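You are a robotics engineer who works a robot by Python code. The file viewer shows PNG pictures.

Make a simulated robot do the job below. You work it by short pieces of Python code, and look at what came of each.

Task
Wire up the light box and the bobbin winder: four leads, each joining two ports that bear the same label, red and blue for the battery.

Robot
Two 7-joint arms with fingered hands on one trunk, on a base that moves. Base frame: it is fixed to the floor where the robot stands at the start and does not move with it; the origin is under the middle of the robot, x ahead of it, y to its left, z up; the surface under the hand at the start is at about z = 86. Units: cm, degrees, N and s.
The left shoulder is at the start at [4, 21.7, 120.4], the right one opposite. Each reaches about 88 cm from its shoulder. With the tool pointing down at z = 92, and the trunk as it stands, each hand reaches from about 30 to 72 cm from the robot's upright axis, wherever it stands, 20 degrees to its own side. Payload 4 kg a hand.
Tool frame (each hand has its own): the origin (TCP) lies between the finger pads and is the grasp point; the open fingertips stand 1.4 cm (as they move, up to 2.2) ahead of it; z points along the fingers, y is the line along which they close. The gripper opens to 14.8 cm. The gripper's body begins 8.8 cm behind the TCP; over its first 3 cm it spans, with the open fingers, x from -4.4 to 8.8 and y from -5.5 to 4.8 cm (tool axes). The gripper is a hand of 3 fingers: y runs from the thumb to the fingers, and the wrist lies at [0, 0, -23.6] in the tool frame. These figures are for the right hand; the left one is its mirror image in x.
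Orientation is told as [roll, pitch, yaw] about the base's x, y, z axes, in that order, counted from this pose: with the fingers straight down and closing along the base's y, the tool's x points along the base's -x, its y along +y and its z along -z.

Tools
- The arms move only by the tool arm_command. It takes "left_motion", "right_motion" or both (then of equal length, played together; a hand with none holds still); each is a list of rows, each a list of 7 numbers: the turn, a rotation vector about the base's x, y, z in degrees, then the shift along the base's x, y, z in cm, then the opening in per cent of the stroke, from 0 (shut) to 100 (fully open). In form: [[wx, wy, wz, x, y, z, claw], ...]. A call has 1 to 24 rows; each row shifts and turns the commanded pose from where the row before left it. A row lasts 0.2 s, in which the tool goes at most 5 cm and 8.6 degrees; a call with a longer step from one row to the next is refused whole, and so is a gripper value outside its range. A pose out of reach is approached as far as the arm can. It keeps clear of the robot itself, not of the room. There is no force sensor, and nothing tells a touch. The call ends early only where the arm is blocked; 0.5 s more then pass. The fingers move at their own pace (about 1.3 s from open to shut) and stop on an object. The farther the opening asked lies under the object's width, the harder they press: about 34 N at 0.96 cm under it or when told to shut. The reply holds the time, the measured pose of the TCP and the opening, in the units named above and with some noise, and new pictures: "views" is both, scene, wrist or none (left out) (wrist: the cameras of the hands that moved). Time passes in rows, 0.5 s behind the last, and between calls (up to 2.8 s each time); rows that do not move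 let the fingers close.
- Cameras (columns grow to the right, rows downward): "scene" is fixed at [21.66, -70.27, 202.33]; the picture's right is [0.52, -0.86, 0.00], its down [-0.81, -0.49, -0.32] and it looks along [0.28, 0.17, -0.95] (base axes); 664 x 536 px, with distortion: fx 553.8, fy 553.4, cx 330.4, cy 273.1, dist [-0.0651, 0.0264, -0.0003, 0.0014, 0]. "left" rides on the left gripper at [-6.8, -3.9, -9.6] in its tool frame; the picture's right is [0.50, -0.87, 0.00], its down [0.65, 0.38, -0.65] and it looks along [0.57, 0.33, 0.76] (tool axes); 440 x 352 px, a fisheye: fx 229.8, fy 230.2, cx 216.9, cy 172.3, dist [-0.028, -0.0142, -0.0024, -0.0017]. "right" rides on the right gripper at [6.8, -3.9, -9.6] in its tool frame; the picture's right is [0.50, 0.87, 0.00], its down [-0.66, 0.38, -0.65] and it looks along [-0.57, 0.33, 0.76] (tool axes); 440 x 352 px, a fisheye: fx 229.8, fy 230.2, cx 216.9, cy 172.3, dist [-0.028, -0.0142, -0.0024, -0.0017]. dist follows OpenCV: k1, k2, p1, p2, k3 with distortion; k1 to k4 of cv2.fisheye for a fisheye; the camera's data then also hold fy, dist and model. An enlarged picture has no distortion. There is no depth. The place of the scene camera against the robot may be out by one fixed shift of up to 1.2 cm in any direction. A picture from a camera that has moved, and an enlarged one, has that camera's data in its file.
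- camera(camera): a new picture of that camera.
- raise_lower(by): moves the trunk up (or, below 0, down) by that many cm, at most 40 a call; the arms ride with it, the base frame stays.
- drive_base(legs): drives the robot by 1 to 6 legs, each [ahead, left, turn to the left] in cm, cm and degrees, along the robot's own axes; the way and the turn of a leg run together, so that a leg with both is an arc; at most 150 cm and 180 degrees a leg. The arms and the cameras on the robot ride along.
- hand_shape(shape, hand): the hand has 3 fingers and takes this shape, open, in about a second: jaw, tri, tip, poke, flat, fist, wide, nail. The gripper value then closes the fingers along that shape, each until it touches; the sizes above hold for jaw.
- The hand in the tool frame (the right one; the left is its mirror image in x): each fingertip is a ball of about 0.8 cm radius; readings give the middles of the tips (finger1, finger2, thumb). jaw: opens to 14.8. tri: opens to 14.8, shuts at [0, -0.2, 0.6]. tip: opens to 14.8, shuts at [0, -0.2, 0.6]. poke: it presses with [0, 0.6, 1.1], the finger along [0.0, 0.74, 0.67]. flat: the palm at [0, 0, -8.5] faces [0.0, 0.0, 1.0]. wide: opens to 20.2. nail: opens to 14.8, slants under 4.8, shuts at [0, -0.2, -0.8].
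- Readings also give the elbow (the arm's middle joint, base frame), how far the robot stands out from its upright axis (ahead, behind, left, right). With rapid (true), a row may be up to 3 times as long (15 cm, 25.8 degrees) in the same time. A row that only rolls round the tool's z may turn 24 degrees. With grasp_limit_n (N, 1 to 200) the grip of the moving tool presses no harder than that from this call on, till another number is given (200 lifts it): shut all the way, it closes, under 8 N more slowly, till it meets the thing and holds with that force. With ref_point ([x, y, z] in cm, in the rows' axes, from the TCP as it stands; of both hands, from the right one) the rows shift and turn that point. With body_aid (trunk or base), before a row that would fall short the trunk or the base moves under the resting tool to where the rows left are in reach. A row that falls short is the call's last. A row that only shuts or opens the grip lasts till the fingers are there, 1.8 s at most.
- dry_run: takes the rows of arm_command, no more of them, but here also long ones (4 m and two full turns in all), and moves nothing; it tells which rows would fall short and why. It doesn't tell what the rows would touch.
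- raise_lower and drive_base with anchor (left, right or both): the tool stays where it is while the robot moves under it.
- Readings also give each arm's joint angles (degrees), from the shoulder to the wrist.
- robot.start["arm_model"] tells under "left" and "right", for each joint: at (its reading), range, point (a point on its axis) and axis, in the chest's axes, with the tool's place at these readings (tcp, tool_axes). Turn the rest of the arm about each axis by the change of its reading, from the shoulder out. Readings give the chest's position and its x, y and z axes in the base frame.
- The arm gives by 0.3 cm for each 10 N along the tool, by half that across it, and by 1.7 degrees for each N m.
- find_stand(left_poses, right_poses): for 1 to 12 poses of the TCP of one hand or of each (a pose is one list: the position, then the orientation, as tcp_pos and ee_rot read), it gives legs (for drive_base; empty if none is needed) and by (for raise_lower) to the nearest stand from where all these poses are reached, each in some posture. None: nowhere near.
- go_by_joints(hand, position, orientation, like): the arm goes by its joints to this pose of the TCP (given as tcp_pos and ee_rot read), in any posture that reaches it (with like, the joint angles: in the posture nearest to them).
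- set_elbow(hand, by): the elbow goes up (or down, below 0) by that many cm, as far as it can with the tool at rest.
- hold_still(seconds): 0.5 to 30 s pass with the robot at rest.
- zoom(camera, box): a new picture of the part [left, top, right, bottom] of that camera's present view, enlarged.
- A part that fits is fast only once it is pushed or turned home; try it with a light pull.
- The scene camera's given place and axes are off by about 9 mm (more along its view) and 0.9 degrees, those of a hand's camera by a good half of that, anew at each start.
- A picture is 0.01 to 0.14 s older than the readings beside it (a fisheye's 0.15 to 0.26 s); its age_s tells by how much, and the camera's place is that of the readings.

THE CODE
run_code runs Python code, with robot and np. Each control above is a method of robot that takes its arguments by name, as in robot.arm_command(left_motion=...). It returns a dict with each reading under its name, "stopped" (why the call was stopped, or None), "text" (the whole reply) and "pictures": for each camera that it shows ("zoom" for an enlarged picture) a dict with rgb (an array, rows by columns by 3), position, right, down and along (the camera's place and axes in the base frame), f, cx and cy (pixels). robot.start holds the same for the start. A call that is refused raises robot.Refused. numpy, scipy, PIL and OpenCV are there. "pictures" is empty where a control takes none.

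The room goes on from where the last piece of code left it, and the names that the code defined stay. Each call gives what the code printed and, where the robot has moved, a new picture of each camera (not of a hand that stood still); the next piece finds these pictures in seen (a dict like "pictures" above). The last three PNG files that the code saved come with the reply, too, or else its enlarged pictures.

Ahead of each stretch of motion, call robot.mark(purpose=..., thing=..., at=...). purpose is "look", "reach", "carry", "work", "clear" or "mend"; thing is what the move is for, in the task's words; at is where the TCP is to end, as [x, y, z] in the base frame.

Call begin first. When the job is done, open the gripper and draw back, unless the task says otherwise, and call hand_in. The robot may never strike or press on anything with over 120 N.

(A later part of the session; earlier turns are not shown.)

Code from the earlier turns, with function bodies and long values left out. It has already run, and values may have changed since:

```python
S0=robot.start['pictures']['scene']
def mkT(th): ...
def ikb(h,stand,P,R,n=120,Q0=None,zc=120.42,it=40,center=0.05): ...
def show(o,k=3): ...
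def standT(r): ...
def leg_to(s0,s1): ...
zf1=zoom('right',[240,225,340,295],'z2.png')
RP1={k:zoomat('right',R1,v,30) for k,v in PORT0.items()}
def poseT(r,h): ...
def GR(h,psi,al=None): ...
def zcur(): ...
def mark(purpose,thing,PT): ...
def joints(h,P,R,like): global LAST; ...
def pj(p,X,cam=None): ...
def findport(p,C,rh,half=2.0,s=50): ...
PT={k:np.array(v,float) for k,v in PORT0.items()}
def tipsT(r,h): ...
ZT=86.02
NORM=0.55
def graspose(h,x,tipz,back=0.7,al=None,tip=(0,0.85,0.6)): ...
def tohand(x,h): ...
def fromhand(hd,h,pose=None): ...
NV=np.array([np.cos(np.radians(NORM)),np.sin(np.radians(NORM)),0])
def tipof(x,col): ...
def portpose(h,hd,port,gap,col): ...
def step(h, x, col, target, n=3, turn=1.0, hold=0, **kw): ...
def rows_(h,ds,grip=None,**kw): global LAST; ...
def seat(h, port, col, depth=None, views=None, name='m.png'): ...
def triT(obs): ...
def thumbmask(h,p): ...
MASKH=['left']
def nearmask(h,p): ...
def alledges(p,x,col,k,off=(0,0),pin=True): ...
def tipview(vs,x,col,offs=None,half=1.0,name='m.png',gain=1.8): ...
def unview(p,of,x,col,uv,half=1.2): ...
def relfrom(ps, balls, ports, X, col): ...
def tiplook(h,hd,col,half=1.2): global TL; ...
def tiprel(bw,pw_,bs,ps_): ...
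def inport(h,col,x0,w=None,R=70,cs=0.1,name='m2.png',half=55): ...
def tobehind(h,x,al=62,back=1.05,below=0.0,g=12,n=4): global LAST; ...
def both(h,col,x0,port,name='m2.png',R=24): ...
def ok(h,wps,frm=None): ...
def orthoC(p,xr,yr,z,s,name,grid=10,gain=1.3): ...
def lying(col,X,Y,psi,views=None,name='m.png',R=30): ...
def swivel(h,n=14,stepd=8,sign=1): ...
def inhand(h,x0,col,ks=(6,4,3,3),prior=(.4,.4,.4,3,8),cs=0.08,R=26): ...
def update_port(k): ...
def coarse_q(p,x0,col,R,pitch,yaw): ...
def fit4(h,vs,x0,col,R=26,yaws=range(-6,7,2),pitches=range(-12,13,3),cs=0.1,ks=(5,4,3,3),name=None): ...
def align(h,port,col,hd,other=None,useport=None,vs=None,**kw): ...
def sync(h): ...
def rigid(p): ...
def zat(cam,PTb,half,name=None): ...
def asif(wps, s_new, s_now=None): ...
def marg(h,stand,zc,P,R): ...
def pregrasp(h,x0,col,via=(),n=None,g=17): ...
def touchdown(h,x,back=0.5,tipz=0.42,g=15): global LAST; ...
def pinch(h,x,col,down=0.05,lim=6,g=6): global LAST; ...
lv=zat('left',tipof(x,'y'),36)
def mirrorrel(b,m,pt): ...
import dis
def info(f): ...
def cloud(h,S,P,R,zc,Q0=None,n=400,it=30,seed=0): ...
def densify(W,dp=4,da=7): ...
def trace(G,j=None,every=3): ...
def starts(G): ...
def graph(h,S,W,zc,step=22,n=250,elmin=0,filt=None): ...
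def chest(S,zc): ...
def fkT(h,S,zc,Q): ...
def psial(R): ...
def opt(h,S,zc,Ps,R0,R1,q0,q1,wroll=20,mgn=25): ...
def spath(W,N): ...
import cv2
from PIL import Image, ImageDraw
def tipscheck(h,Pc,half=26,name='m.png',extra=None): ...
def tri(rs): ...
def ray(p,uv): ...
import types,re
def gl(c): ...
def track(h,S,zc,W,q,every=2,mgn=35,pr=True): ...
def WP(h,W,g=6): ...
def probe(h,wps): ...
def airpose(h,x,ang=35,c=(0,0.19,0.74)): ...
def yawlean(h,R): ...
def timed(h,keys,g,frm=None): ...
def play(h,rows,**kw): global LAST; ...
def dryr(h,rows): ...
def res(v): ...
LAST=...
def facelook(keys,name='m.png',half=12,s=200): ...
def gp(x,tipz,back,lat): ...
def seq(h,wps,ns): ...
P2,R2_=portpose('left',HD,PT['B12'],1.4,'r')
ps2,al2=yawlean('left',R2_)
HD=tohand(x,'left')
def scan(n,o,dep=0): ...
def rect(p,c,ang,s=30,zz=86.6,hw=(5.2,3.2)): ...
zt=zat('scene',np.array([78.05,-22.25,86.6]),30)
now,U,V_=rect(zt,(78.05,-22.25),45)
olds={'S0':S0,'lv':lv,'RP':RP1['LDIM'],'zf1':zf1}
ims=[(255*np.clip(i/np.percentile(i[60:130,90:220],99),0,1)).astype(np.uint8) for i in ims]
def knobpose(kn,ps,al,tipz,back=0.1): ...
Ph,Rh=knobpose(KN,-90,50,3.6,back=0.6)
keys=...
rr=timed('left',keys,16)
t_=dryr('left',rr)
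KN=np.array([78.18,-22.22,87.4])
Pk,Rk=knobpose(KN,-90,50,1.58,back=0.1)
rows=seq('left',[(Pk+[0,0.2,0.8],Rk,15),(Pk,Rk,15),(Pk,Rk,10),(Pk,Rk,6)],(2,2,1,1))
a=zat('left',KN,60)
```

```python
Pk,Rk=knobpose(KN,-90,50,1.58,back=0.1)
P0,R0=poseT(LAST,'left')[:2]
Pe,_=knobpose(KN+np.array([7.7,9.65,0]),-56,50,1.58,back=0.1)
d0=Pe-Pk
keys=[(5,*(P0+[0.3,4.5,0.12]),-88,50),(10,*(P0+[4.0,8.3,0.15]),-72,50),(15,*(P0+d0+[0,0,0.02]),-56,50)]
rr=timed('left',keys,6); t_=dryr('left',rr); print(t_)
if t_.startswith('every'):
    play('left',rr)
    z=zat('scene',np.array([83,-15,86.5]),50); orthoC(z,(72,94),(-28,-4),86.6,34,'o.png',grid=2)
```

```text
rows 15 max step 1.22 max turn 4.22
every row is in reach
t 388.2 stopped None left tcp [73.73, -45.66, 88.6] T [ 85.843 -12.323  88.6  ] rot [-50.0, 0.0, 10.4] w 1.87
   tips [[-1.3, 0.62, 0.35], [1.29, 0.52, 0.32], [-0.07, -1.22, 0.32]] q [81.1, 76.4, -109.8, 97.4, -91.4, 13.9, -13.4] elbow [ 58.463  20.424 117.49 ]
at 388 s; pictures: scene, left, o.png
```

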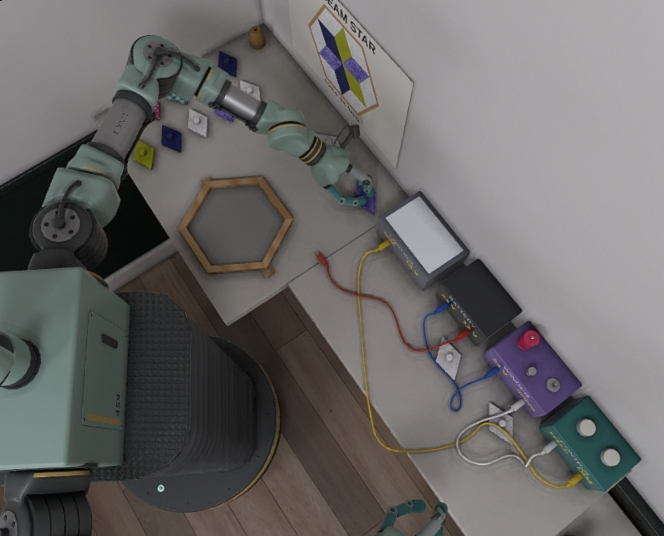

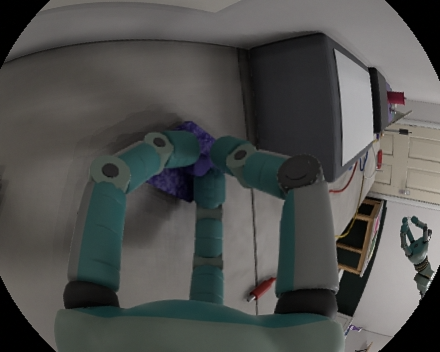

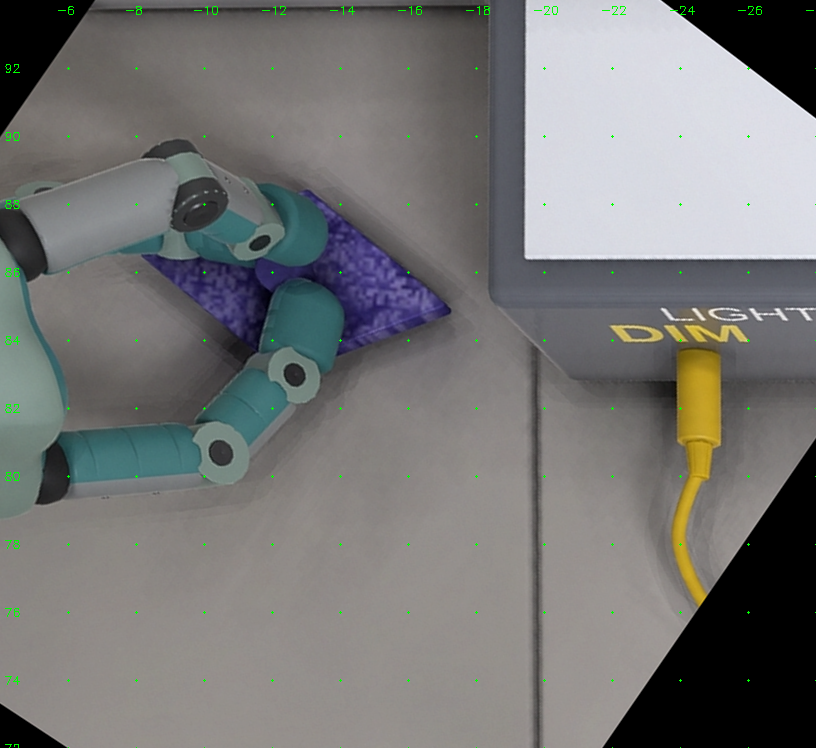

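```python
P0,R0=poseT(LAST,'left')[:2]
mark('clear','purple tile, let go and draw back',np.array([79,-5,103.]))
rr=[[0,0,0,0,0,0,20]]+timed('left',[(3,P0[0]-0.6,P0[1]+0.9,P0[2]+3,-56,50),(10,79,-5,103,-62,52)],20)
t_=dryr('left',rr); print(t_)
if t_.startswith('every'): play('left',rr)
MASKH[0]=None
xr2=lying('r',69.2,-19.45,90)
z=zat('scene',np.array([76,-30,86.5]),100); orthoC(z,(58,92),(-58,-4),86.6,20,'o.png',grid=5)
SR=np.array([17.2,-30.,-4.])
Pg,Rg=graspose('right',xr2,ZT+0.42,back=0.55)
wr=[(np.array([70,-40,100.]),GR('right',70,55),17),(Pg+[0,-1,4],Rg,17),(Pg,Rg,17),(Pg+[0,0,4],Rg,6),(np.array([70,-28,95.]),GR('right',45,60),6),(np.array([75,-33.2,91.]),GR('right',2,56),6),(np.array([81,-33.2,89.5]),GR('right',0.5,60),6)]
print(probe('right',asif(wr,SR)))
```

```text
rows 10 max step 2.78 max turn 1.35
every row is in reach
t 391.8 stopped None left tcp [70.17, -36.15, 103.11] T [ 78.774  -5.034 103.11 ] rot [-51.9, -0.2, 4.4] w 2.88
   tips [[-1.95, 1.23, 0.58], [2.07, 1.15, 0.65], [0.02, -2.21, 0.6]] q [92.6, 98.3, -96.5, 112.4, -81.3, 43.7, -39.9] elbow [ 47.893  28.956 119.31 ]
coarse 236 [ 69.17  -19.563  86.58   93.      0.   ] 2 6
plug [ 69.162 -19.559  86.62   91.38   -0.035] sd [0.008 0.017 0.03  0.244 0.488] offs [-0. -0.] [[86, 36, 17]]
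["right hand would fall short: row 2, 3, 4, 5, 6, 7 (row 2: the arm would meet the robot's body; short by 9.4 cm and 10.0 degrees; another posture of th", "right hand would fall short: row 2, 3, 4, 5, 6, 7, 8 (row 2: the arm would meet the robot's body; short by 9.4", "right hand would fall short: row 2, 3, 4, 5, 6, 7, 8 (row 2: the arm would meet the robot's body; short by 9.4"]
at 392 s; pictures: scene, left, m.png, o.png
```

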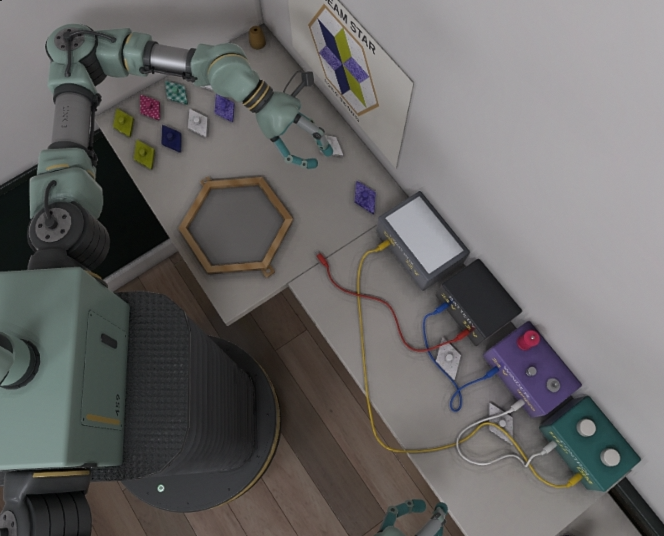

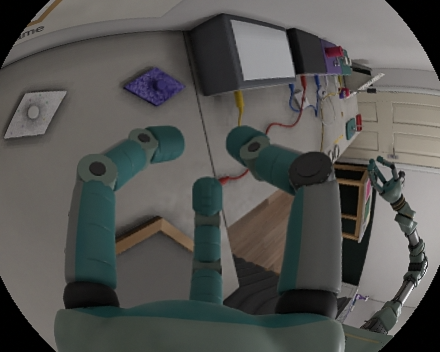

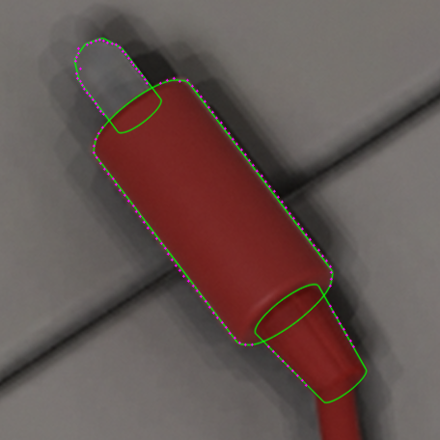

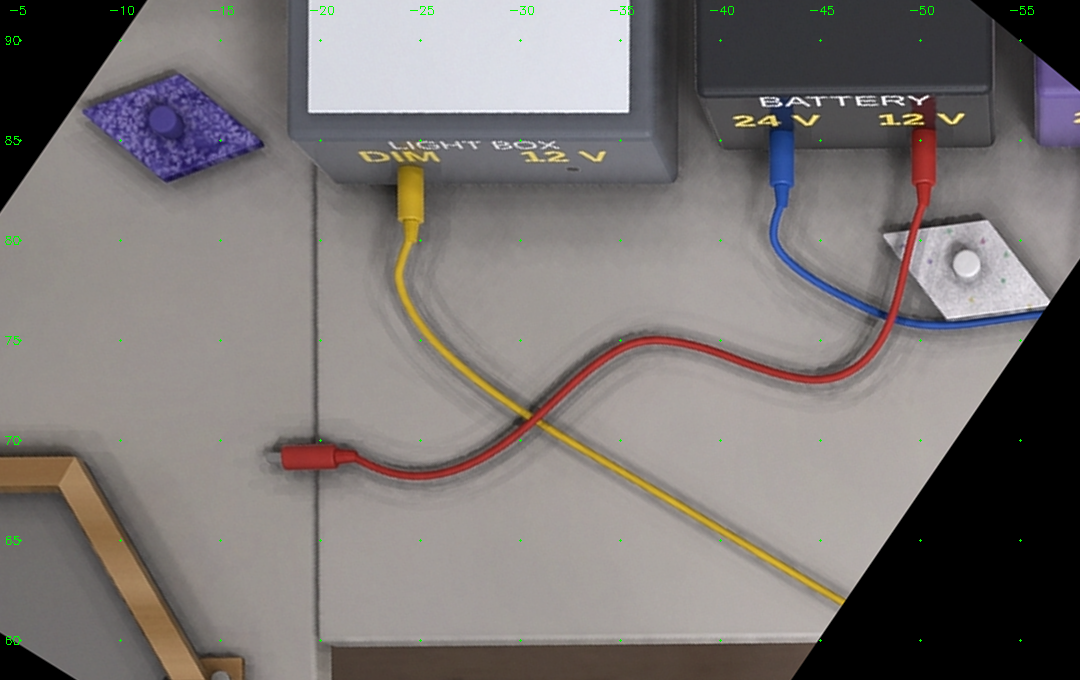

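```python
qr=np.array(LAST['right_joint angles'])
Ph=Pg+np.array([0,-1.5,6.5])
r=ikb('right',SR,Ph,Rg,zc=zcur()); print(show(r,4))
r2=ikb('right',SR,Pg,Rg,zc=zcur()); print(show(r2,4))
qh=[o[1] for o in r if o[1][5]>0 and o[1][4]<0][0]
p,rr_,pts=fkT('right',SR,zcur(),np.linspace(qr,qh,9))
for i in range(9): print(np.round(p[i]).astype(int).tolist(),np.round(psial(rr_[i])).astype(int).tolist(),'elbow',np.round(pts[i,3]).astype(int).tolist(),'wrist',np.round(pts[i,5]).astype(int).tolist())
for a in (58,68,76):
    W_=[(*Pg,91.4,55),(69.2,-21,92,88,(55+a)/2),(69.5,-26,95,62,a),(71.5,-31.5,94,28,(a+56)/2),(75.5,-33.2,91,3,56),(81,-33.2,89.5,0.5,56)]
    print('lean',a); out=track('right',SR,zcur(),W_,qh,every=5,mgn=25); print('min margin',min(o[1] for o in out))
ql=np.array(LAST['left_joint angles'])
for t in np.linspace(0,1,5):
    St=standT(LAST)*(1-t)+SR*t; p,_,pts=fkT('left',St,zcur(),ql); print(np.round(St),'left max Y',pts[0,:,1].max().round(1),'tcp',np.round(p[0]),'right tcp',np.round(fkT('right',St,zcur(),qr)[0][0]))
```

```text
[(42, [75, 19, -89, 82, -75, 47, -64], [53, -63, 111]), (32, [75, 19, -89, 82, 129, -48, 140], [53, -63, 111]), (7, [43, -1, -28, 82, 102, -107, 165], [47, -52, 96]), (7, [102, 6, -140, 82, -140, -33, 69], [56, -57, 126])]
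[(38, [67, 15, -88, 75, -77, 47, -71], [53, -61, 106]), (38, [67, 15, -87, 75, 126, -48, 134], [52, -61, 106]), (29, [83, 11, -118, 75, -26, 30, -94], [55, -59, 115]), (7, [93, 3, -140, 75, -140, -33, 65], [56, -55, 120])]
[75, -59, 104] [32, 53, 0] elbow [39, -81, 132] wrist [59, -69, 118]
[77, -53, 105] [40, 59, 2] elbow [42, -79, 131] wrist [62, -65, 117]
[78, -46, 106] [50, 63, 3] elbow [45, -77, 129] wrist [64, -62, 117]
[76, -40, 106] [61, 65, 4] elbow [47, -75, 127] wrist [66, -58, 115]
[74, -34, 104] [71, 66, 4] elbow [49, -73, 124] wrist [67, -54, 114]
[72, -30, 103] [79, 65, 3] elbow [51, -71, 121] wrist [68, -51, 112]
[70, -26, 100] [86, 63, 2] elbow [52, -68, 118] wrist [69, -47, 111]
[69, -24, 97] [90, 59, 1] elbow [53, -66, 115] wrist [69, -44, 109]
[69, -22, 94] [91, 55, 0] elbow [53, -63, 111] wrist [70, -41, 108]
lean 58
[69, -20, 87, 91, 55] [68, 15, -90, 75, -75, 46, -71] 37 [53, -61, 107] e0.0
[69, -24, 94, 75, 57] [75, 25, -95, 97, -100, 28, -21] 47 [52, -67, 111] e0.0
[70, -28, 95, 52, 58] [63, 30, -79, 113, -155, 51, 21] 8 [48, -70, 106] e0.0
[72, -32, 94, 28, 57] [72, 28, -91, 117, -178, 72, 51] -14 [51, -69, 110] e0.8
[76, -33, 91, 3, 56] [108, -9, -147, 106, -170, 73, 126] -5 [55, -47, 129] e0.4
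[81, -33, 90, 0, 56] [102, -7, -146, 93, -166, 65, 121] -1 [56, -48, 126] e0.2
min margin -16.20129918778113
lean 68
[69, -20, 87, 91, 55] [68, 15, -90, 75, -75, 46, -71] 37 [53, -61, 107] e0.0
[69, -24, 94, 75, 65] [70, 27, -92, 96, -90, 21, -32] 47 [51, -68, 109] e0.0
[70, -28, 95, 52, 66] [48, 29, -66, 113, -158, 47, 12] 6 [44, -69, 99] e0.0
[72, -32, 94, 28, 62] [45, 26, -61, 118, -183, 74, 22] -18 [44, -67, 97] e1.0
[76, -33, 91, 3, 56] [108, -9, -147, 106, -170, 73, 126] -5 [55, -47, 129] e0.4
[81, -33, 90, 0, 56] [102, -7, -146, 93, -166, 65, 121] -1 [56, -48, 126] e0.2
min margin -21.646472595578672
lean 76
[69, -20, 87, 91, 55] [68, 15, -90, 75, -75, 46, -71] 37 [53, -61, 107] e0.0
[69, -23, 93, 79, 69] [63, 25, -84, 91, -74, 27, -58] 48 [50, -67, 105] e0.0
[70, -27, 95, 57, 75] [84, 28, -121, 109, -34, -32, -47] 26 [52, -69, 116] e0.0
[71, -31, 94, 33, 67] [87, 24, -122, 119, 9, -68, -52] 24 [53, -67, 117] e0.0
[75, -33, 92, 8, 58] [84, 15, -115, 111, 42, -92, -44] 32 [55, -61, 115] e0.0
[81, -33, 90, 0, 56] [83, 10, -114, 93, 45, -84, -49] 32 [55, -58, 115] e0.0
min margin 22.79965708649833
[ 16. -20. -31.] left max Y 28.6 tcp [ 78.  -5. 103.] right tcp [ 55. -72. 104.]
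[ 17. -23. -24.] left max Y 29.5 tcp [ 76.  -1. 103.] right tcp [ 61. -70. 104.]
[ 17. -25. -17.] left max Y 29.7 tcp [ 73.   4. 103.] right tcp [ 67. -67. 104.]
[ 17. -28. -11.] left max Y 29.1 tcp [ 70.   8. 103.] right tcp [ 71. -63. 104.]
[ 17. -30.  -4.] left max Y 27.9 tcp [ 66.  11. 103.] right tcp [ 75. -59. 104.]
at 392 s; pictures: none, as the robot has not moved
```

```python
mark('reach','red lead, second plug',Pg)
lg=leg_to(standT(LAST),SR); print(lg)
LAST=robot.drive_base(legs=[lg]); print(LAST['stopped'],standT(LAST),zcur())
try:
    joints('right',Ph,Rg,qh)
    x=pregrasp('right',xr2,'r',n=4)
except robot.Refused as e: print('refused',e)
```

```text
[3.651852284925615, -8.918314640623699, 26.699999999999996]
None [ 17.655 -29.27   -4.6  ] 120.08
t 398.2 stopped None right tcp [54.67, -47.39, 93.86] T [ 69.07  -21.539  93.86 ] rot [-55.2, -0.1, 157.7] w 2.85
   tips [[1.91, 1.12, 0.63], [-1.78, 1.07, 0.65], [-0.04, -2.13, 0.54]] q [75.1, 20.1, -89.3, 84.4, -75.7, 47.2, -63.7] elbow [ 53.138 -63.977 110.98 ]
   err [-0.105  0.074 -0.12 ] [ 0.198  0.105 -0.081]
2 every row is in reach
t 399.5 stopped None right tcp [55.46, -46.0, 89.32] T [ 69.238 -19.949  89.32 ] rot [-54.9, 0.1, 157.7] w 2.52
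   tips [[1.77, 0.99, 0.7], [-1.72, 1.03, 0.63], [-0.03, -1.94, 0.64]] q [70.7, 16.5, -89.9, 79.1, -76.3, 45.5, -67.4] elbow [ 52.637 -61.883 108.31 ]
   err [ 0.064  0.114 -0.04 ] [-0.098 -0.102 -0.08 ]
coarse 163 [ 69.297 -19.37   86.645  91.38   -0.035] -2 -12
plug [ 69.249 -19.367  86.571  91.18   -0.132] sd [0.048 0.049 0.087 0.438 0.489] offs [0. 0.] [[51, 21, 16]]
tips-plug [[-0.57, -1.75, 1.54], [-0.66, 1.74, 1.54], [1.06, 0.06, 3.97]]
at 400 s; pictures: scene, right, left, m.png
```

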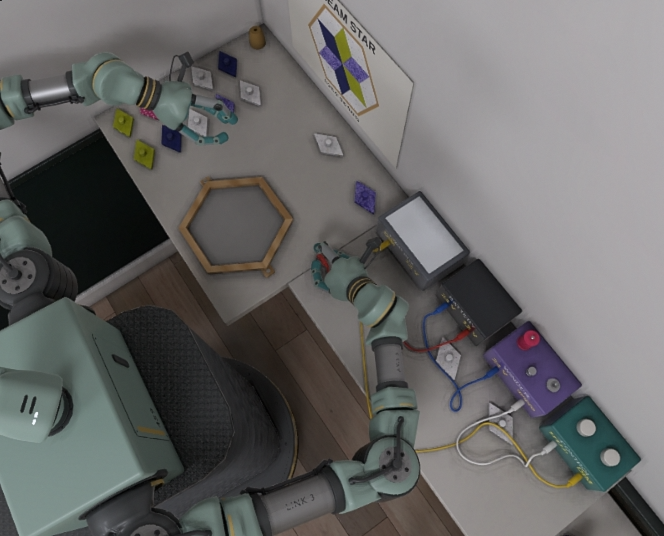

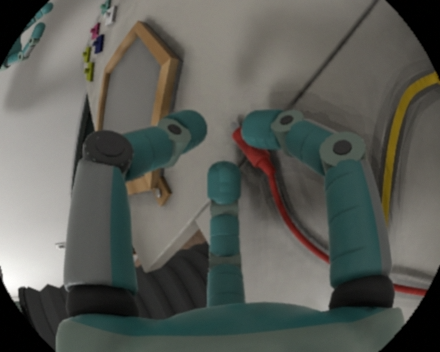

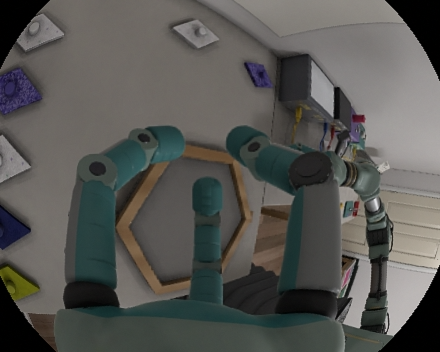

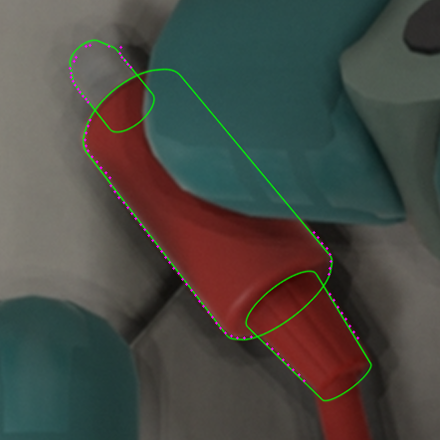

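```python
dfl=touchdown('right',x,back=0.6)
print(dfl)
if min(dfl)>0.12:
    x=pinch('right',x,'r',down=0.0 if min(dfl)>0.33 else 0.08)
```

```text
t 400.9 stopped None right tcp [55.4, -46.26, 87.7] T [ 69.287 -20.212  87.7  ] rot [-54.9, 0.1, 157.6] w 2.15
   tips [[1.4, 0.73, 0.57], [-1.49, 0.65, 0.52], [0.04, -1.9, 0.55]] q [68.7, 16.2, -89.7, 77.3, -76.0, 45.4, -70.1] elbow [ 52.7   -61.277 107.15 ]
aim [ 69.262 -20.     87.39 ]
[[ 70.687 -20.136  86.777]
 [ 67.797 -20.191  86.867]
 [ 69.292 -18.669  88.938]]
give of the low tips [0.225 0.305]
[0.225 0.305]
t 406.7 stopped None right tcp [55.34, -46.23, 87.37] T [ 69.22  -20.208  87.37 ] rot [-54.8, 0.0, 157.8] w 1.74
   tips [[1.12, 0.35, 0.47], [-1.22, 0.37, 0.44], [-0.01, -1.09, 0.25]] q [68.5, 16.1, -89.8, 77.2, -76.1, 45.3, -70.1] elbow [ 52.503 -61.177 107.36 ]
coarse 98 [ 69.265 -19.383  86.701  91.18    2.868] 2 0
plug [ 69.174 -19.308  86.548  91.111   1.956] sd [0.052 0.054 0.086 1.086 1.946] offs [ 0. -0.] [[28, 13, 16]]
tips-plug (fwd,left,up) [[-0.71, -1.15, 0.26], [-0.76, 1.19, 0.27], [-0.07, -0.01, 1.57]]
inhand (array([-0.024,  0.152,  1.21 ]), array([ 0.005, -0.604,  0.797]))
at 407 s; pictures: scene, right, m.png
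```

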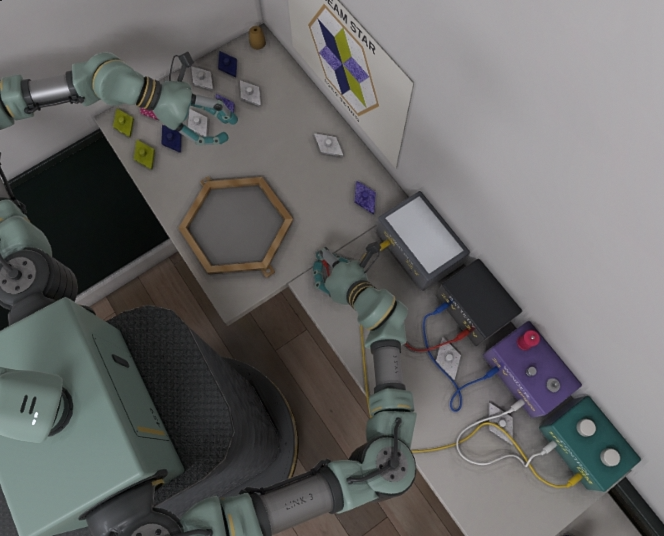

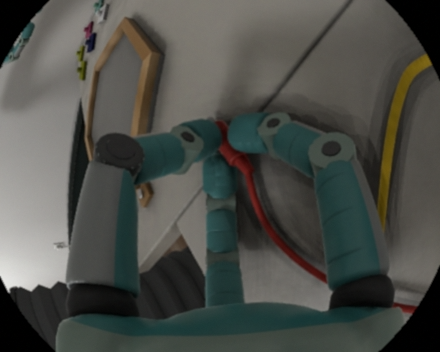

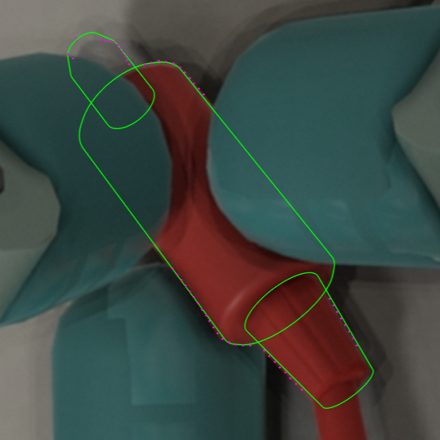

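```python
HD=tohand(x,'right'); update_port('L12'); print(PT['L12'])
P2,R2_=portpose('right',HD,PT['L12'],1.4,'r'); ps2,al2=yawlean('right',R2_); print(P2,ps2,al2)
keys=[(4,69,-21,91.5,88,64),(10,67.8,-27,95.5,57,77),(15,70.5,-32,94,26,68),(20,75,P2[1],91,3,al2+3),(24,*P2,ps2,al2)]
rr=timed('right',keys,6); t_=dryr('right',rr); print(t_)
print(probe('right',WP('right',[k[1:] for k in keys]+[(81.3,-33.2,89.3,0.5,66)])))
if t_.startswith('every') and np.linalg.norm(np.array(rr)[:,:3],axis=1).max()<8.6:
    mark('carry','red lead, second plug to the light box 12 V port',P2)
    play('right',rr)
    x,Pp,rel,vs=align('right','L12','r',HD,R=36)
```

```text
Traceback (most recent call last):
  File "code215", line 1, in <module>
    HD=tohand(x,'right'); update_port('L12'); print(PT['L12'])
                          ~~~~~~~~~~~^^^^^^^
  File "code83", line 4, in update_port
    p=_zat('scene',PT[k],24); uv,Pq,sc,im=findport(p,PT[k],RH[k],half=1.6,s=50)
                                          ~~~~~~~~^^^^^^^^^^^^^^^^^^^^^^^^^^^^^
  File "code22", line 24, in findport
    im,X=rect(p,C,(0,-1,0),(0,0,-1),half,s); g=im.astype(np.float32).mean(2)
         ~~~~^^^^^^^^^^^^^^^^^^^^^^^^^^^^^^
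  File "code207", line 2, in rect
    U,V_=np.meshgrid(np.arange(-hw[0],hw[0],1/s),np.arange(hw[1],-hw[1],-1/s)); a=np.radians(ang)
                                ~~^^^
TypeError: 'int' object is not subscriptable
at 409 s; pictures: 1096_zoom.png
```

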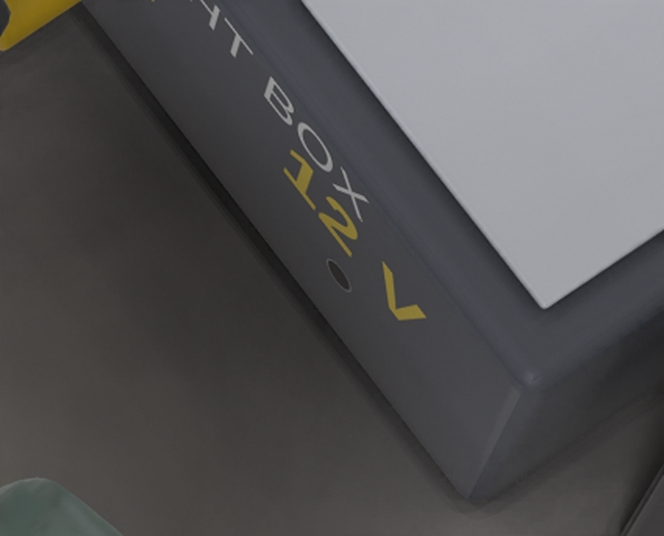

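```python
new=set(n for n,f in globals().items() if isinstance(f,types.FunctionType) and f.__code__.co_filename.startswith('code') and int(f.__code__.co_filename[4:])>=107)
new|=set('now U V_ ims olds cands c0 KN SR Ph Rh qr ql St lg keys rr wr zt e1 tp hd xs xo xg Pa Ra Pk Rk Pe d0 dT f_ a_ sc dr im out Wc head tail via'.split())
for n_,f_ in list(globals().items()):
    if isinstance(f_,types.FunctionType) and f_.__code__.co_filename.startswith('code') and int(f_.__code__.co_filename[4:])<107:
        u_=gl(f_.__code__)&new
        if u_: print(n_,f_.__code__.co_filename,u_)
print(' | '.join('%s %s'%(i.opname.replace('LOAD_','L').replace('STORE_','S'),i.argrepr) for i in dis.get_instructions(findport)))
```

```text
onz code3 {'ray'}
onx code3 {'ray'}
rayT code22 {'ray'}
findport code22 {'rect'}
seat code42 {'rect'}
RESUME  | LGLOBAL rect + NULL | LFAST_LFAST p, C | LCONST (0, -1, 0) | LCONST (0, 0, -1) | LFAST_LFAST half, s | CALL  | UNPACK_SEQUENCE  | SFAST_SFAST im, X | LFAST im | LATTR astype + NULL|self | LGLOBAL np | LATTR float32 | CALL  | LATTR mean + NULL|self | LCONST 2 | CALL  | SFAST g | LGLOBAL int + NULL | LFAST rh | LCONST 0.2 | BINARY_OP + | LFAST s | BINARY_OP * | CALL  | SFAST m | LGLOBAL np | LATTR mgrid | LFAST m | UNARY_NEGATIVE  | LFAST m | LCONST 1 | BINARY_OP + | BUILD_SLICE  | LFAST m | UNARY_NEGATIVE  | LFAST m | LCONST 1 | BINARY_OP + | BUILD_SLICE  | BUILD_TUPLE  | BINARY_SUBSCR  | UNPACK_SEQUENCE  | SFAST_SFAST yy, xx | LGLOBAL np | LATTR hypot + NULL|self | LFAST_LFAST xx, yy | CALL  | LFAST s | BINARY_OP / | SFAST rr | LGLOBAL np | LATTR where + NULL|self | LFAST_LFAST rr, rh | COMPARE_OP < | LCONST -0.6 | LGLOBAL np | LATTR where + NULL|self | LFAST_LFAST rr, rh | LCONST 0.055 | BINARY_OP + | COMPARE_OP < | LCONST 1.0 | LCONST 0.0 | CALL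  | CALL  | LATTR astype + NULL|self | LGLOBAL np | LATTR float32 | CALL  | SFAST t | LGLOBAL cv2 | LATTR GaussianBlur + NULL|self | LFAST t | LCONST (0, 0) | LCONST 0.025 | LFAST s | BINARY_OP * | CALL  | SFAST t | LGLOBAL cv2 | LATTR matchTemplate + NULL|self | LFAST_LFAST g, t | LGLOBAL cv2 | LATTR TM_CCOEFF_NORMED | CALL  | SFAST c | LGLOBAL np | LATTR unravel_index + NULL|self | LFAST c | LCONST 1 | LCONST -1 | BUILD_SLICE  | LCONST 1 | LCONST -1 | BUILD_SLICE  | BUILD_TUPLE  | BINARY_SUBSCR  | LATTR argmax + NULL|self | CALL  | LFAST c | LCONST 1 | LCONST -1 | BUILD_SLICE  | LCONST 1 | LCONST -1 | BUILD_SLICE  | BUILD_TUPLE  | BINARY_SUBSCR  | LATTR shape | CALL  | UNPACK_SEQUENCE  | SFAST_SFAST i, j | LFAST i | LCONST 1 | BINARY_OP += | SFAST_LFAST i, j | LCONST 1 | BINARY_OP += | SFAST j | LCONST 0.5 | LFAST_LFAST c, i | LCONST 1 | BINARY_OP - | LFAST j | BUILD_TUPLE  | BINARY_SUBSCR  | LFAST_LFAST c, i | LCONST 1 | BINARY_OP + | LFAST j | BUILD_TUPLE  | BINARY_SUBSCR  | BINARY_OP - | BINARY_OP * | LFAST_LFAST c, i | LCONST 1 | BINARY_OP - | LFAST j | BUILD_TUPLE  | BINARY_SUBSCR  | LCONST 2 | LFAST_LFAST c, i | LFAST j | BUILD_TUPLE  | BINARY_SUBSCR  | BINARY_OP * | BINARY_OP - | LFAST_LFAST c, i | LCONST 1 | BINARY_OP + | LFAST j | BUILD_TUPLE  | BINARY_SUBSCR  | BINARY_OP + | BINARY_OP / | SFAST di | LCONST 0.5 | LFAST_LFAST c, i | LFAST j | LCONST 1 | BINARY_OP - | BUILD_TUPLE  | BINARY_SUBSCR  | LFAST_LFAST c, i | LFAST j | LCONST 1 | BINARY_OP + | BUILD_TUPLE  | BINARY_SUBSCR  | BINARY_OP - | BINARY_OP * | LFAST_LFAST c, i | LFAST j | LCONST 1 | BINARY_OP - | BUILD_TUPLE  | BINARY_SUBSCR  | LCONST 2 | LFAST_LFAST c, i | LFAST j | BUILD_TUPLE  | BINARY_SUBSCR  | BINARY_OP * | BINARY_OP - | LFAST_LFAST c, i | LFAST j | LCONST 1 | BINARY_OP + | BUILD_TUPLE  |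 BINARY_SUBSCR  | BINARY_OP + | BINARY_OP / | SFAST dj | LFAST_LFAST X, i | LFAST m | BINARY_OP + | LFAST_LFAST j, m | BINARY_OP + | BUILD_TUPLE  | BINARY_SUBSCR  | LGLOBAL np | LATTR array + NULL|self | LCONST 0 | LFAST dj | UNARY_NEGATIVE  | LFAST di | UNARY_NEGATIVE  | BUILD_LIST  | CALL  | LFAST s | BINARY_OP / | BINARY_OP + | SFAST P | LFAST im | LATTR copy + NULL|self | CALL  | SFAST im | LGLOBAL cv2 | LATTR drawMarker + NULL|self | LFAST_LFAST im, j | LFAST m | BINARY_OP + | LFAST_LFAST i, m | BINARY_OP + | BUILD_TUPLE  | LCONST (0, 255, 0) | LGLOBAL cv2 | LATTR MARKER_CROSS | LCONST 6 | CALL  | POP_TOP  | LGLOBAL pj + NULL | LFAST p | LFAST P | CALL  | LCONST 0 | BINARY_SUBSCR  | LFAST P | LGLOBAL float + NULL | LFAST_LFAST c, i | LFAST j | BUILD_TUPLE  | BINARY_SUBSCR  | CALL  | LFAST im | BUILD_TUPLE  | RETURN_VALUE
at 409 s; pictures: none, as the robot has not moved
```

```python
def rect(p,C,e1,e2,half,s):
    n=int(round(2*half*s)); a=np.arange(n)/s-half
    X=np.array(C,float)+a[None,:,None]*np.array(e1,float)+a[:,None,None]*np.array(e2,float)
    uv=pj(p,X.reshape(-1,3)).reshape(n,n,2).astype(np.float32)
    return cv2.remap(p['rgb'],uv[...,0],uv[...,1],cv2.INTER_CUBIC),X
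old=PT['L12'].copy(); update_port('L12'); print(old,PT['L12'])
seat('right','B12','r',name='m3.png')
HD=tohand(x,'right')
P2,R2_=portpose('right',HD,PT['L12'],1.4,'r'); ps2,al2=yawlean('right',R2_); print(P2,ps2,al2)
keys=[(4,69,-21,91.5,88,64),(10,67.8,-27,95.5,57,77),(15,70.5,-32,94,26,68),(20,75,P2[1],91,3,al2+3),(24,*P2,ps2,al2)]
rr=timed('right',keys,6); t_=dryr('right',rr); print(t_)
print(probe('right',WP('right',[k[1:] for k in keys]+[(81.3,-33.2,89.3,0.5,66)])))
if t_.startswith('every') and np.linalg.norm(np.array(rr)[:,:3],axis=1).max()<8.6 and np.linalg.norm(old-PT['L12'])<0.35:
    mark('carry','red lead, second plug to the light box 12 V port',P2)
    play('right',rr)
    x,Pp,rel,vs=align('right','L12','r',HD,R=36)
```

```text
L12 moved [0.069 0.053 0.   ] 0.68
[ 82.731 -33.196  89.076] [ 82.8   -33.143  89.076]
[ 78.28  -33.215  89.928] 0.8383603518263953 52.84437858105502
rows 24 max step 1.43 max turn 6.9
every row is in reach
['every row is in reach', 'every row is in reach', 'every row is in reach']
t 418.0 stopped None right tcp [58.59, -61.59, 90.12] T [ 78.347 -32.982  90.12 ] rot [-53.0, 0.1, 67.3] w 1.76
   tips [[1.16, 0.47, 0.47], [-1.22, 0.37, 0.44], [-0.01, -1.09, 0.25]] q [73.9, 14.7, -98.2, 101.2, 47.1, -95.8, -57.9] elbow [ 54.063 -60.376 109.65 ]
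joint [111.0, 74.0] [ 79.259 -32.959  89.195  -1.388   0.156]
plug [ 79.28  -32.94   89.147  -0.533  -2.233] sd [0.062 0.054 0.086 0.549 0.959] offs [-0.     0.     0.004  0.018] [[28, 15, 15], [12, 32, 16]]
  view right port [ 82.8   -33.089  89.189] score 0.81 used
  view scene port [ 82.8   -33.157  89.058] score 0.61 used
port [ 82.999 -32.988  88.991] tip [ 81.526 -32.961  89.06 ] port-tip (ahead,left,up) [ 1.473 -0.041 -0.069] yaw err -1.1 pitch -2.2
inhand (array([-0.03 ,  0.215,  1.331]), array([ 0.025, -0.57 ,  0.821])) tips-plug [[-0.81, -1.21, 0.32], [-0.83, 1.17, 0.41], [-0.08, -0.02, 1.69]]
at 418 s; pictures: scene, right, m3.png, m.png, m2.png
```

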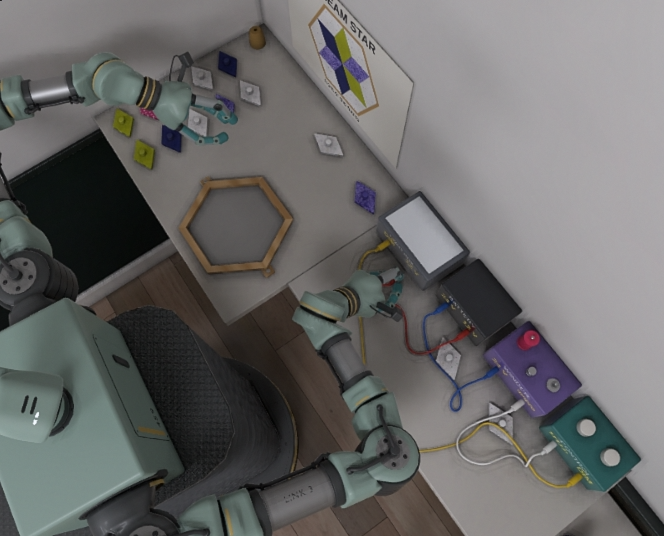

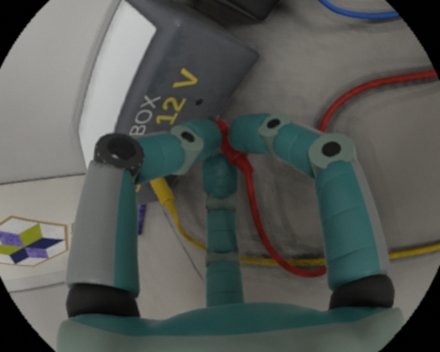

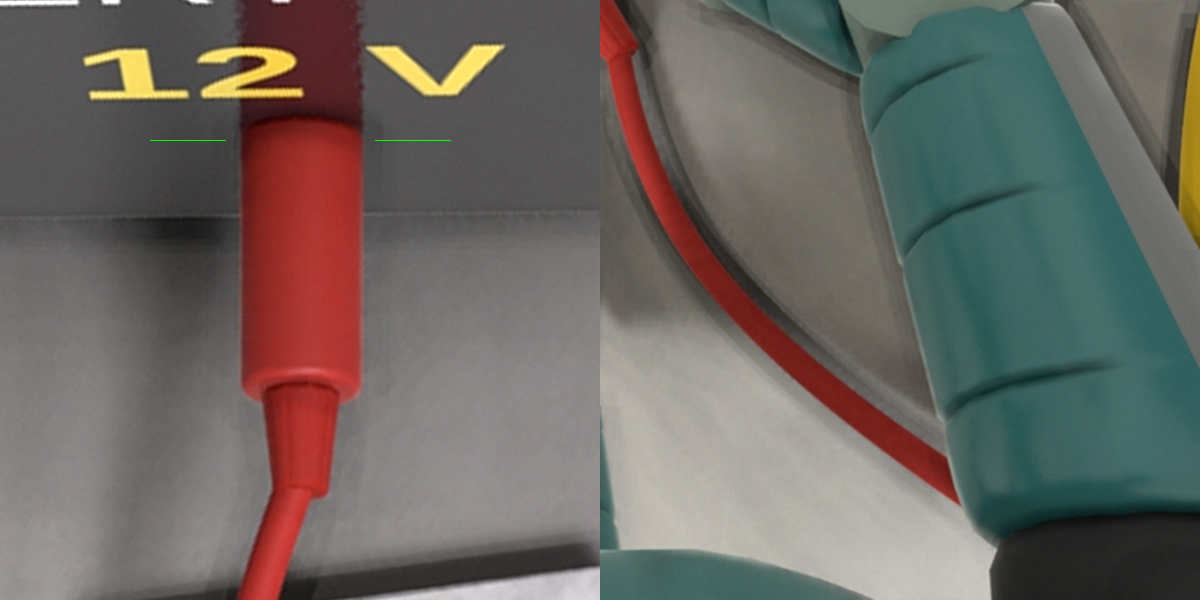

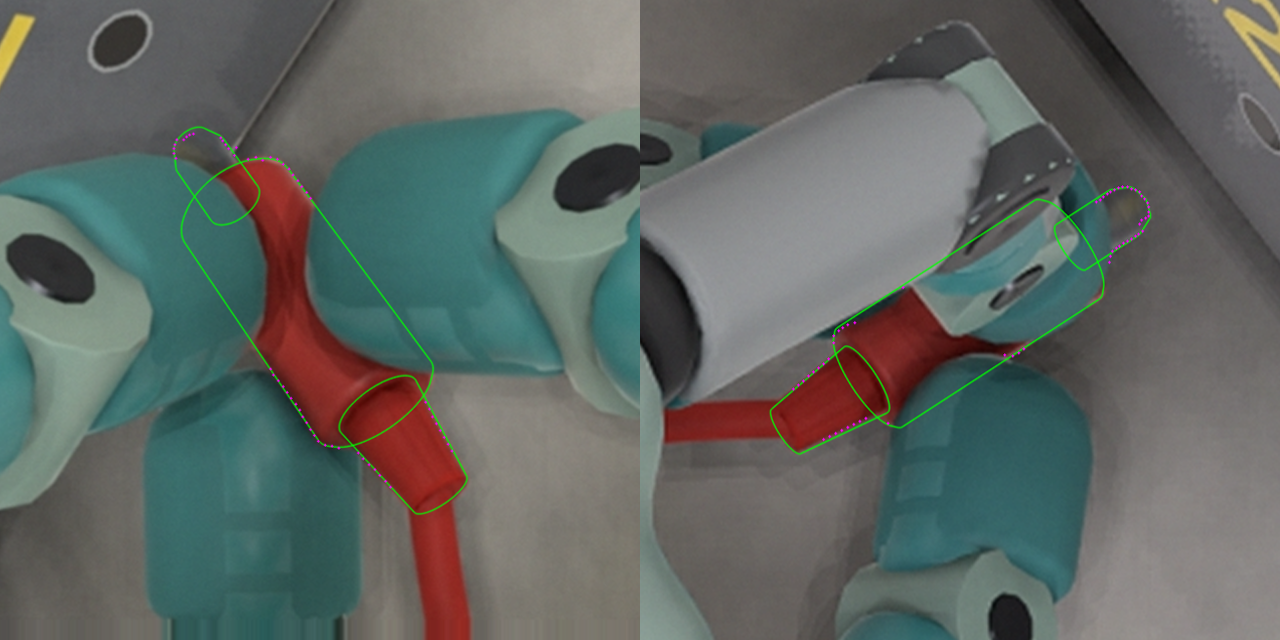

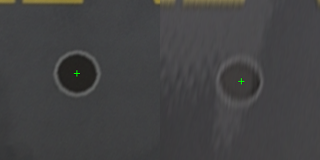

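```python
HD=tohand(x,'right')
mark('work','red lead: plug into the light box 12 V port',poseT(LAST,'right')[0]+np.array([2.4,0,-0.5]))
step('right',x,'r',Pp-NV*0.33)
x=tiplook('right',HD,'r')
```

```text
t 419.3 stopped None right tcp [59.58, -62.32, 89.85] T [ 79.547 -33.255  89.85 ] rot [-55.1, -0.1, 68.4] w 1.76
   tips [[1.16, 0.47, 0.47], [-1.22, 0.37, 0.44], [-0.01, -1.09, 0.25]] q [73.6, 15.1, -99.0, 99.5, 42.8, -91.7, -59.4] elbow [ 53.583 -60.4   109.48 ]
   asked [ 1.105 -0.091 -0.194] went [ 1.199 -0.273 -0.27 ] turn [ 0.253 -2.094  1.1  ]
px/cm 250.42102246764864 scale 2.73972602739726
px/cm 251.68504170727326 scale 4.411764705882353
at 420 s; pictures: scene, right, m.png
```

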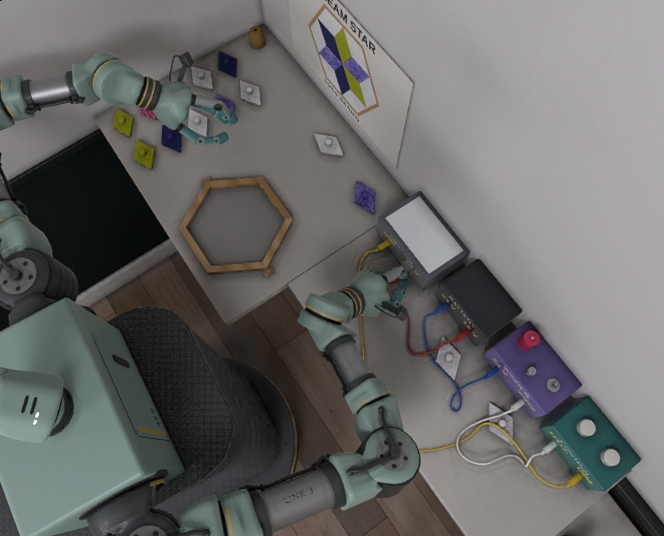

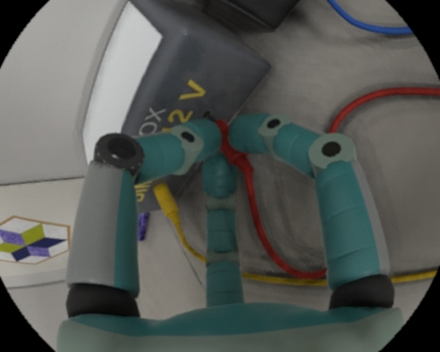

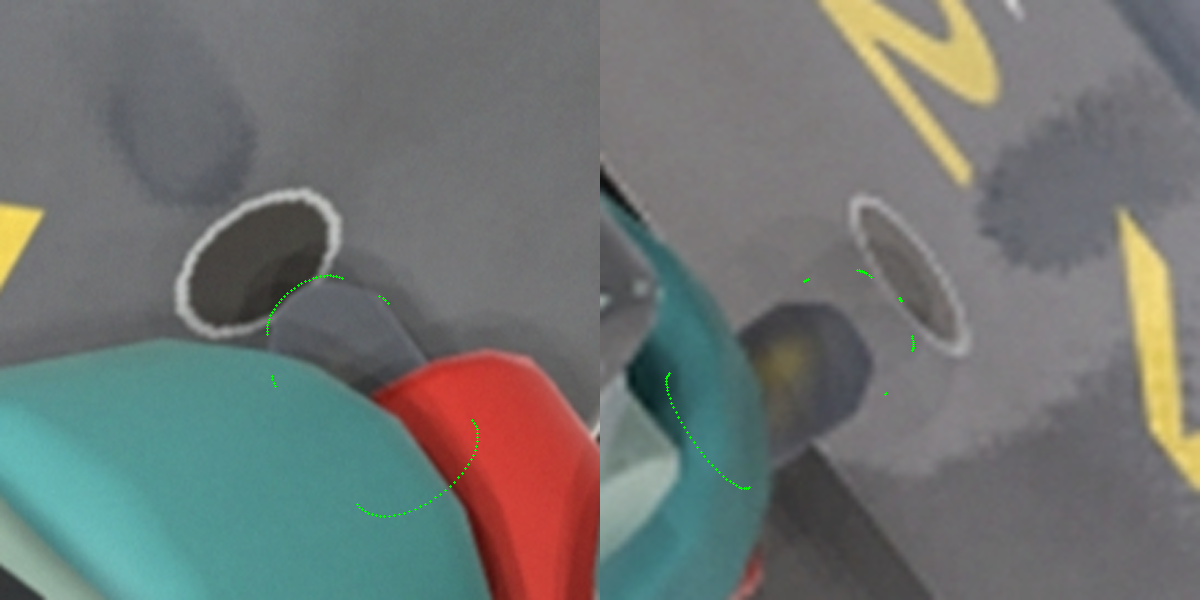

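```python
d=tiprel((336,349),(258,262),(204,370),(309,276))
if abs(d[1])<0.25 and abs(d[2])<0.25:
    rows_('right',[(0.05,d[1],d[2]+0.01),(0.15,0,0),(0.25,0,0),(0.3,0,0),(d[0]+0.02,0,0)])
    seat('right','L12','r',name='m2.png')
    x=inhand('right',fromhand(HD,'right'),'r')
    print('gap body-face', (Pp-x[:3])@NV-1.3)
```

```text
port-tip [0.31  0.067 0.   ] resid [-0.001  0.007  0.007  0.002]
t 423.0 stopped None right tcp [60.42, -62.57, 90.06] T [ 80.416 -33.148  90.06 ] rot [-55.0, -0.2, 68.5] w 1.76
   tips [[1.09, 0.52, 0.34], [-1.24, 0.46, 0.36], [-0.01, -1.09, 0.25]] q [74.1, 14.7, -99.0, 97.4, 42.6, -89.3, -60.9] elbow [ 53.656 -60.269 109.3  ]
   asked [1.08  0.067 0.01 ] went [0.871 0.099 0.21 ] turn [0.096 0.104 0.1  ]
coarse 58 [ 81.064 -33.194  88.855   0.673   8.759] 26 10
plug [ 81.043 -33.036  88.637   0.028  10.109] sd [0.056 0.055 0.089 1.21  2.294] offs [-0.  0.] [[23, 18, 16]]
tips-plug (fwd,left,up) [[-0.61, -1.2, 0.8], [-0.64, 1.13, 0.84], [0.2, -0.07, 2.17]]
inhand (array([-0.084,  0.805,  1.332]), array([ 0.035, -0.708,  0.705]))
gap body-face 0.6567038786542982
at 424 s; pictures: scene, right, m2.png, m.png
```

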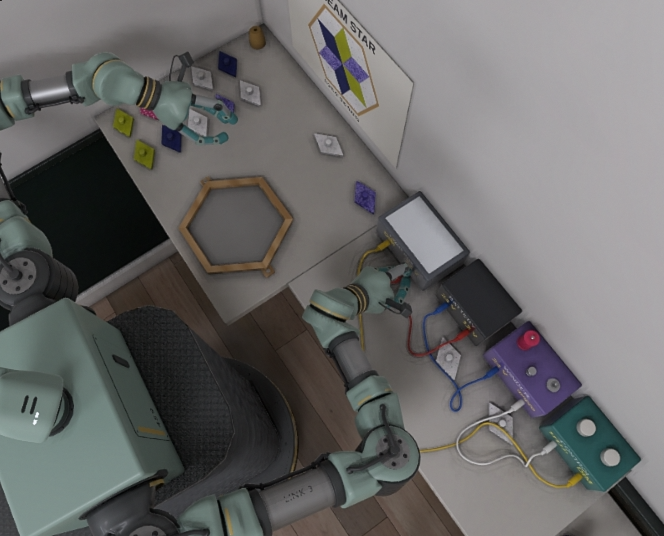

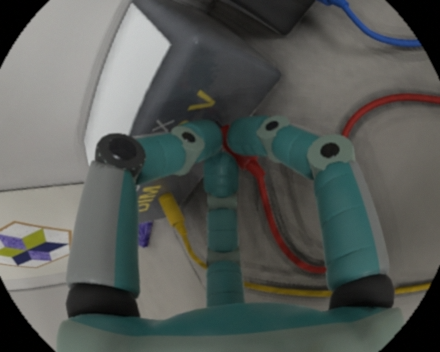

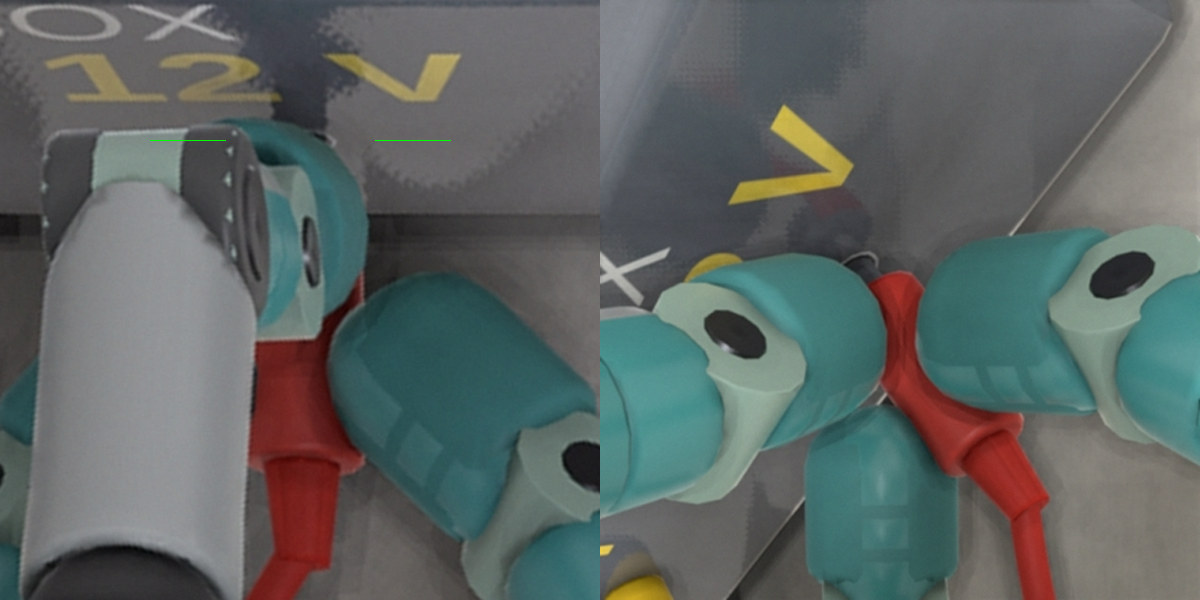

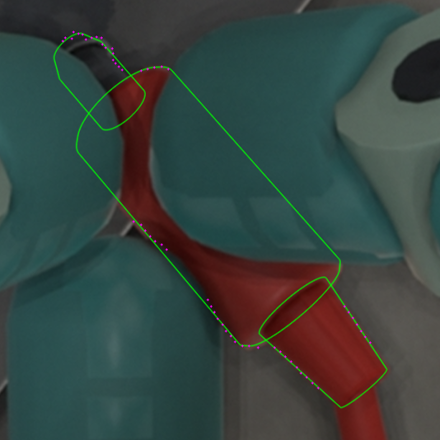

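```python
xs=x.copy(); P0,R0=poseT(LAST,'right')[:2]
Rn=GR('right',NORM,64); Pn=xs[:3]+np.array([0,-0.05,0.05])-Rn@np.array([0,-0.1,1.02]); print(P0,Pn)
rows=[[0,0,0,0,0,0,15]]+timed('right',[(4,*Pn,NORM,64)],14)
t_=dryr('right',rows); print(t_)
if t_.startswith('every'):
    play('right',rows)
    x0=xs.copy(); x0[4]=8
    x=inhand('right',x0,'r')
    seat('right','L12','r',name='m2.png')
```

```text
[ 80.416 -33.148  90.06 ] [ 80.082 -33.095  89.044]
rows 4 max step 0.37 max turn 3.14
every row is in reach
t 428.1 stopped None right tcp [60.2, -62.38, 88.8] T [ 80.139 -33.062  88.8  ] rot [-64.2, 0.1, 66.7] w 2.03
   tips [[1.68, 0.9, 0.57], [-1.56, 0.85, 0.56], [-0.03, -1.79, 0.62]] q [68.9, 13.6, -100.7, 96.9, 29.6, -94.1, -53.5] elbow [ 52.79 -59.96 106.21]
coarse 182 [ 80.819 -33.138  88.355   0.028  14.   ] 24 8
plug [ 80.921 -33.061  88.26    0.943  12.387] sd [0.065 0.052 0.079 1.096 2.08 ] offs [0. 0.] [[75, 12, 16]]
tips-plug (fwd,left,up) [[-0.68, -1.67, -0.52], [-0.63, 1.57, -0.47], [0.56, 0.03, 1.88]]
inhand (array([0.003, 0.146, 0.939]), array([-0.011, -0.618,  0.786]))
at 428 s; pictures: scene, right, m.png, m2.png
```

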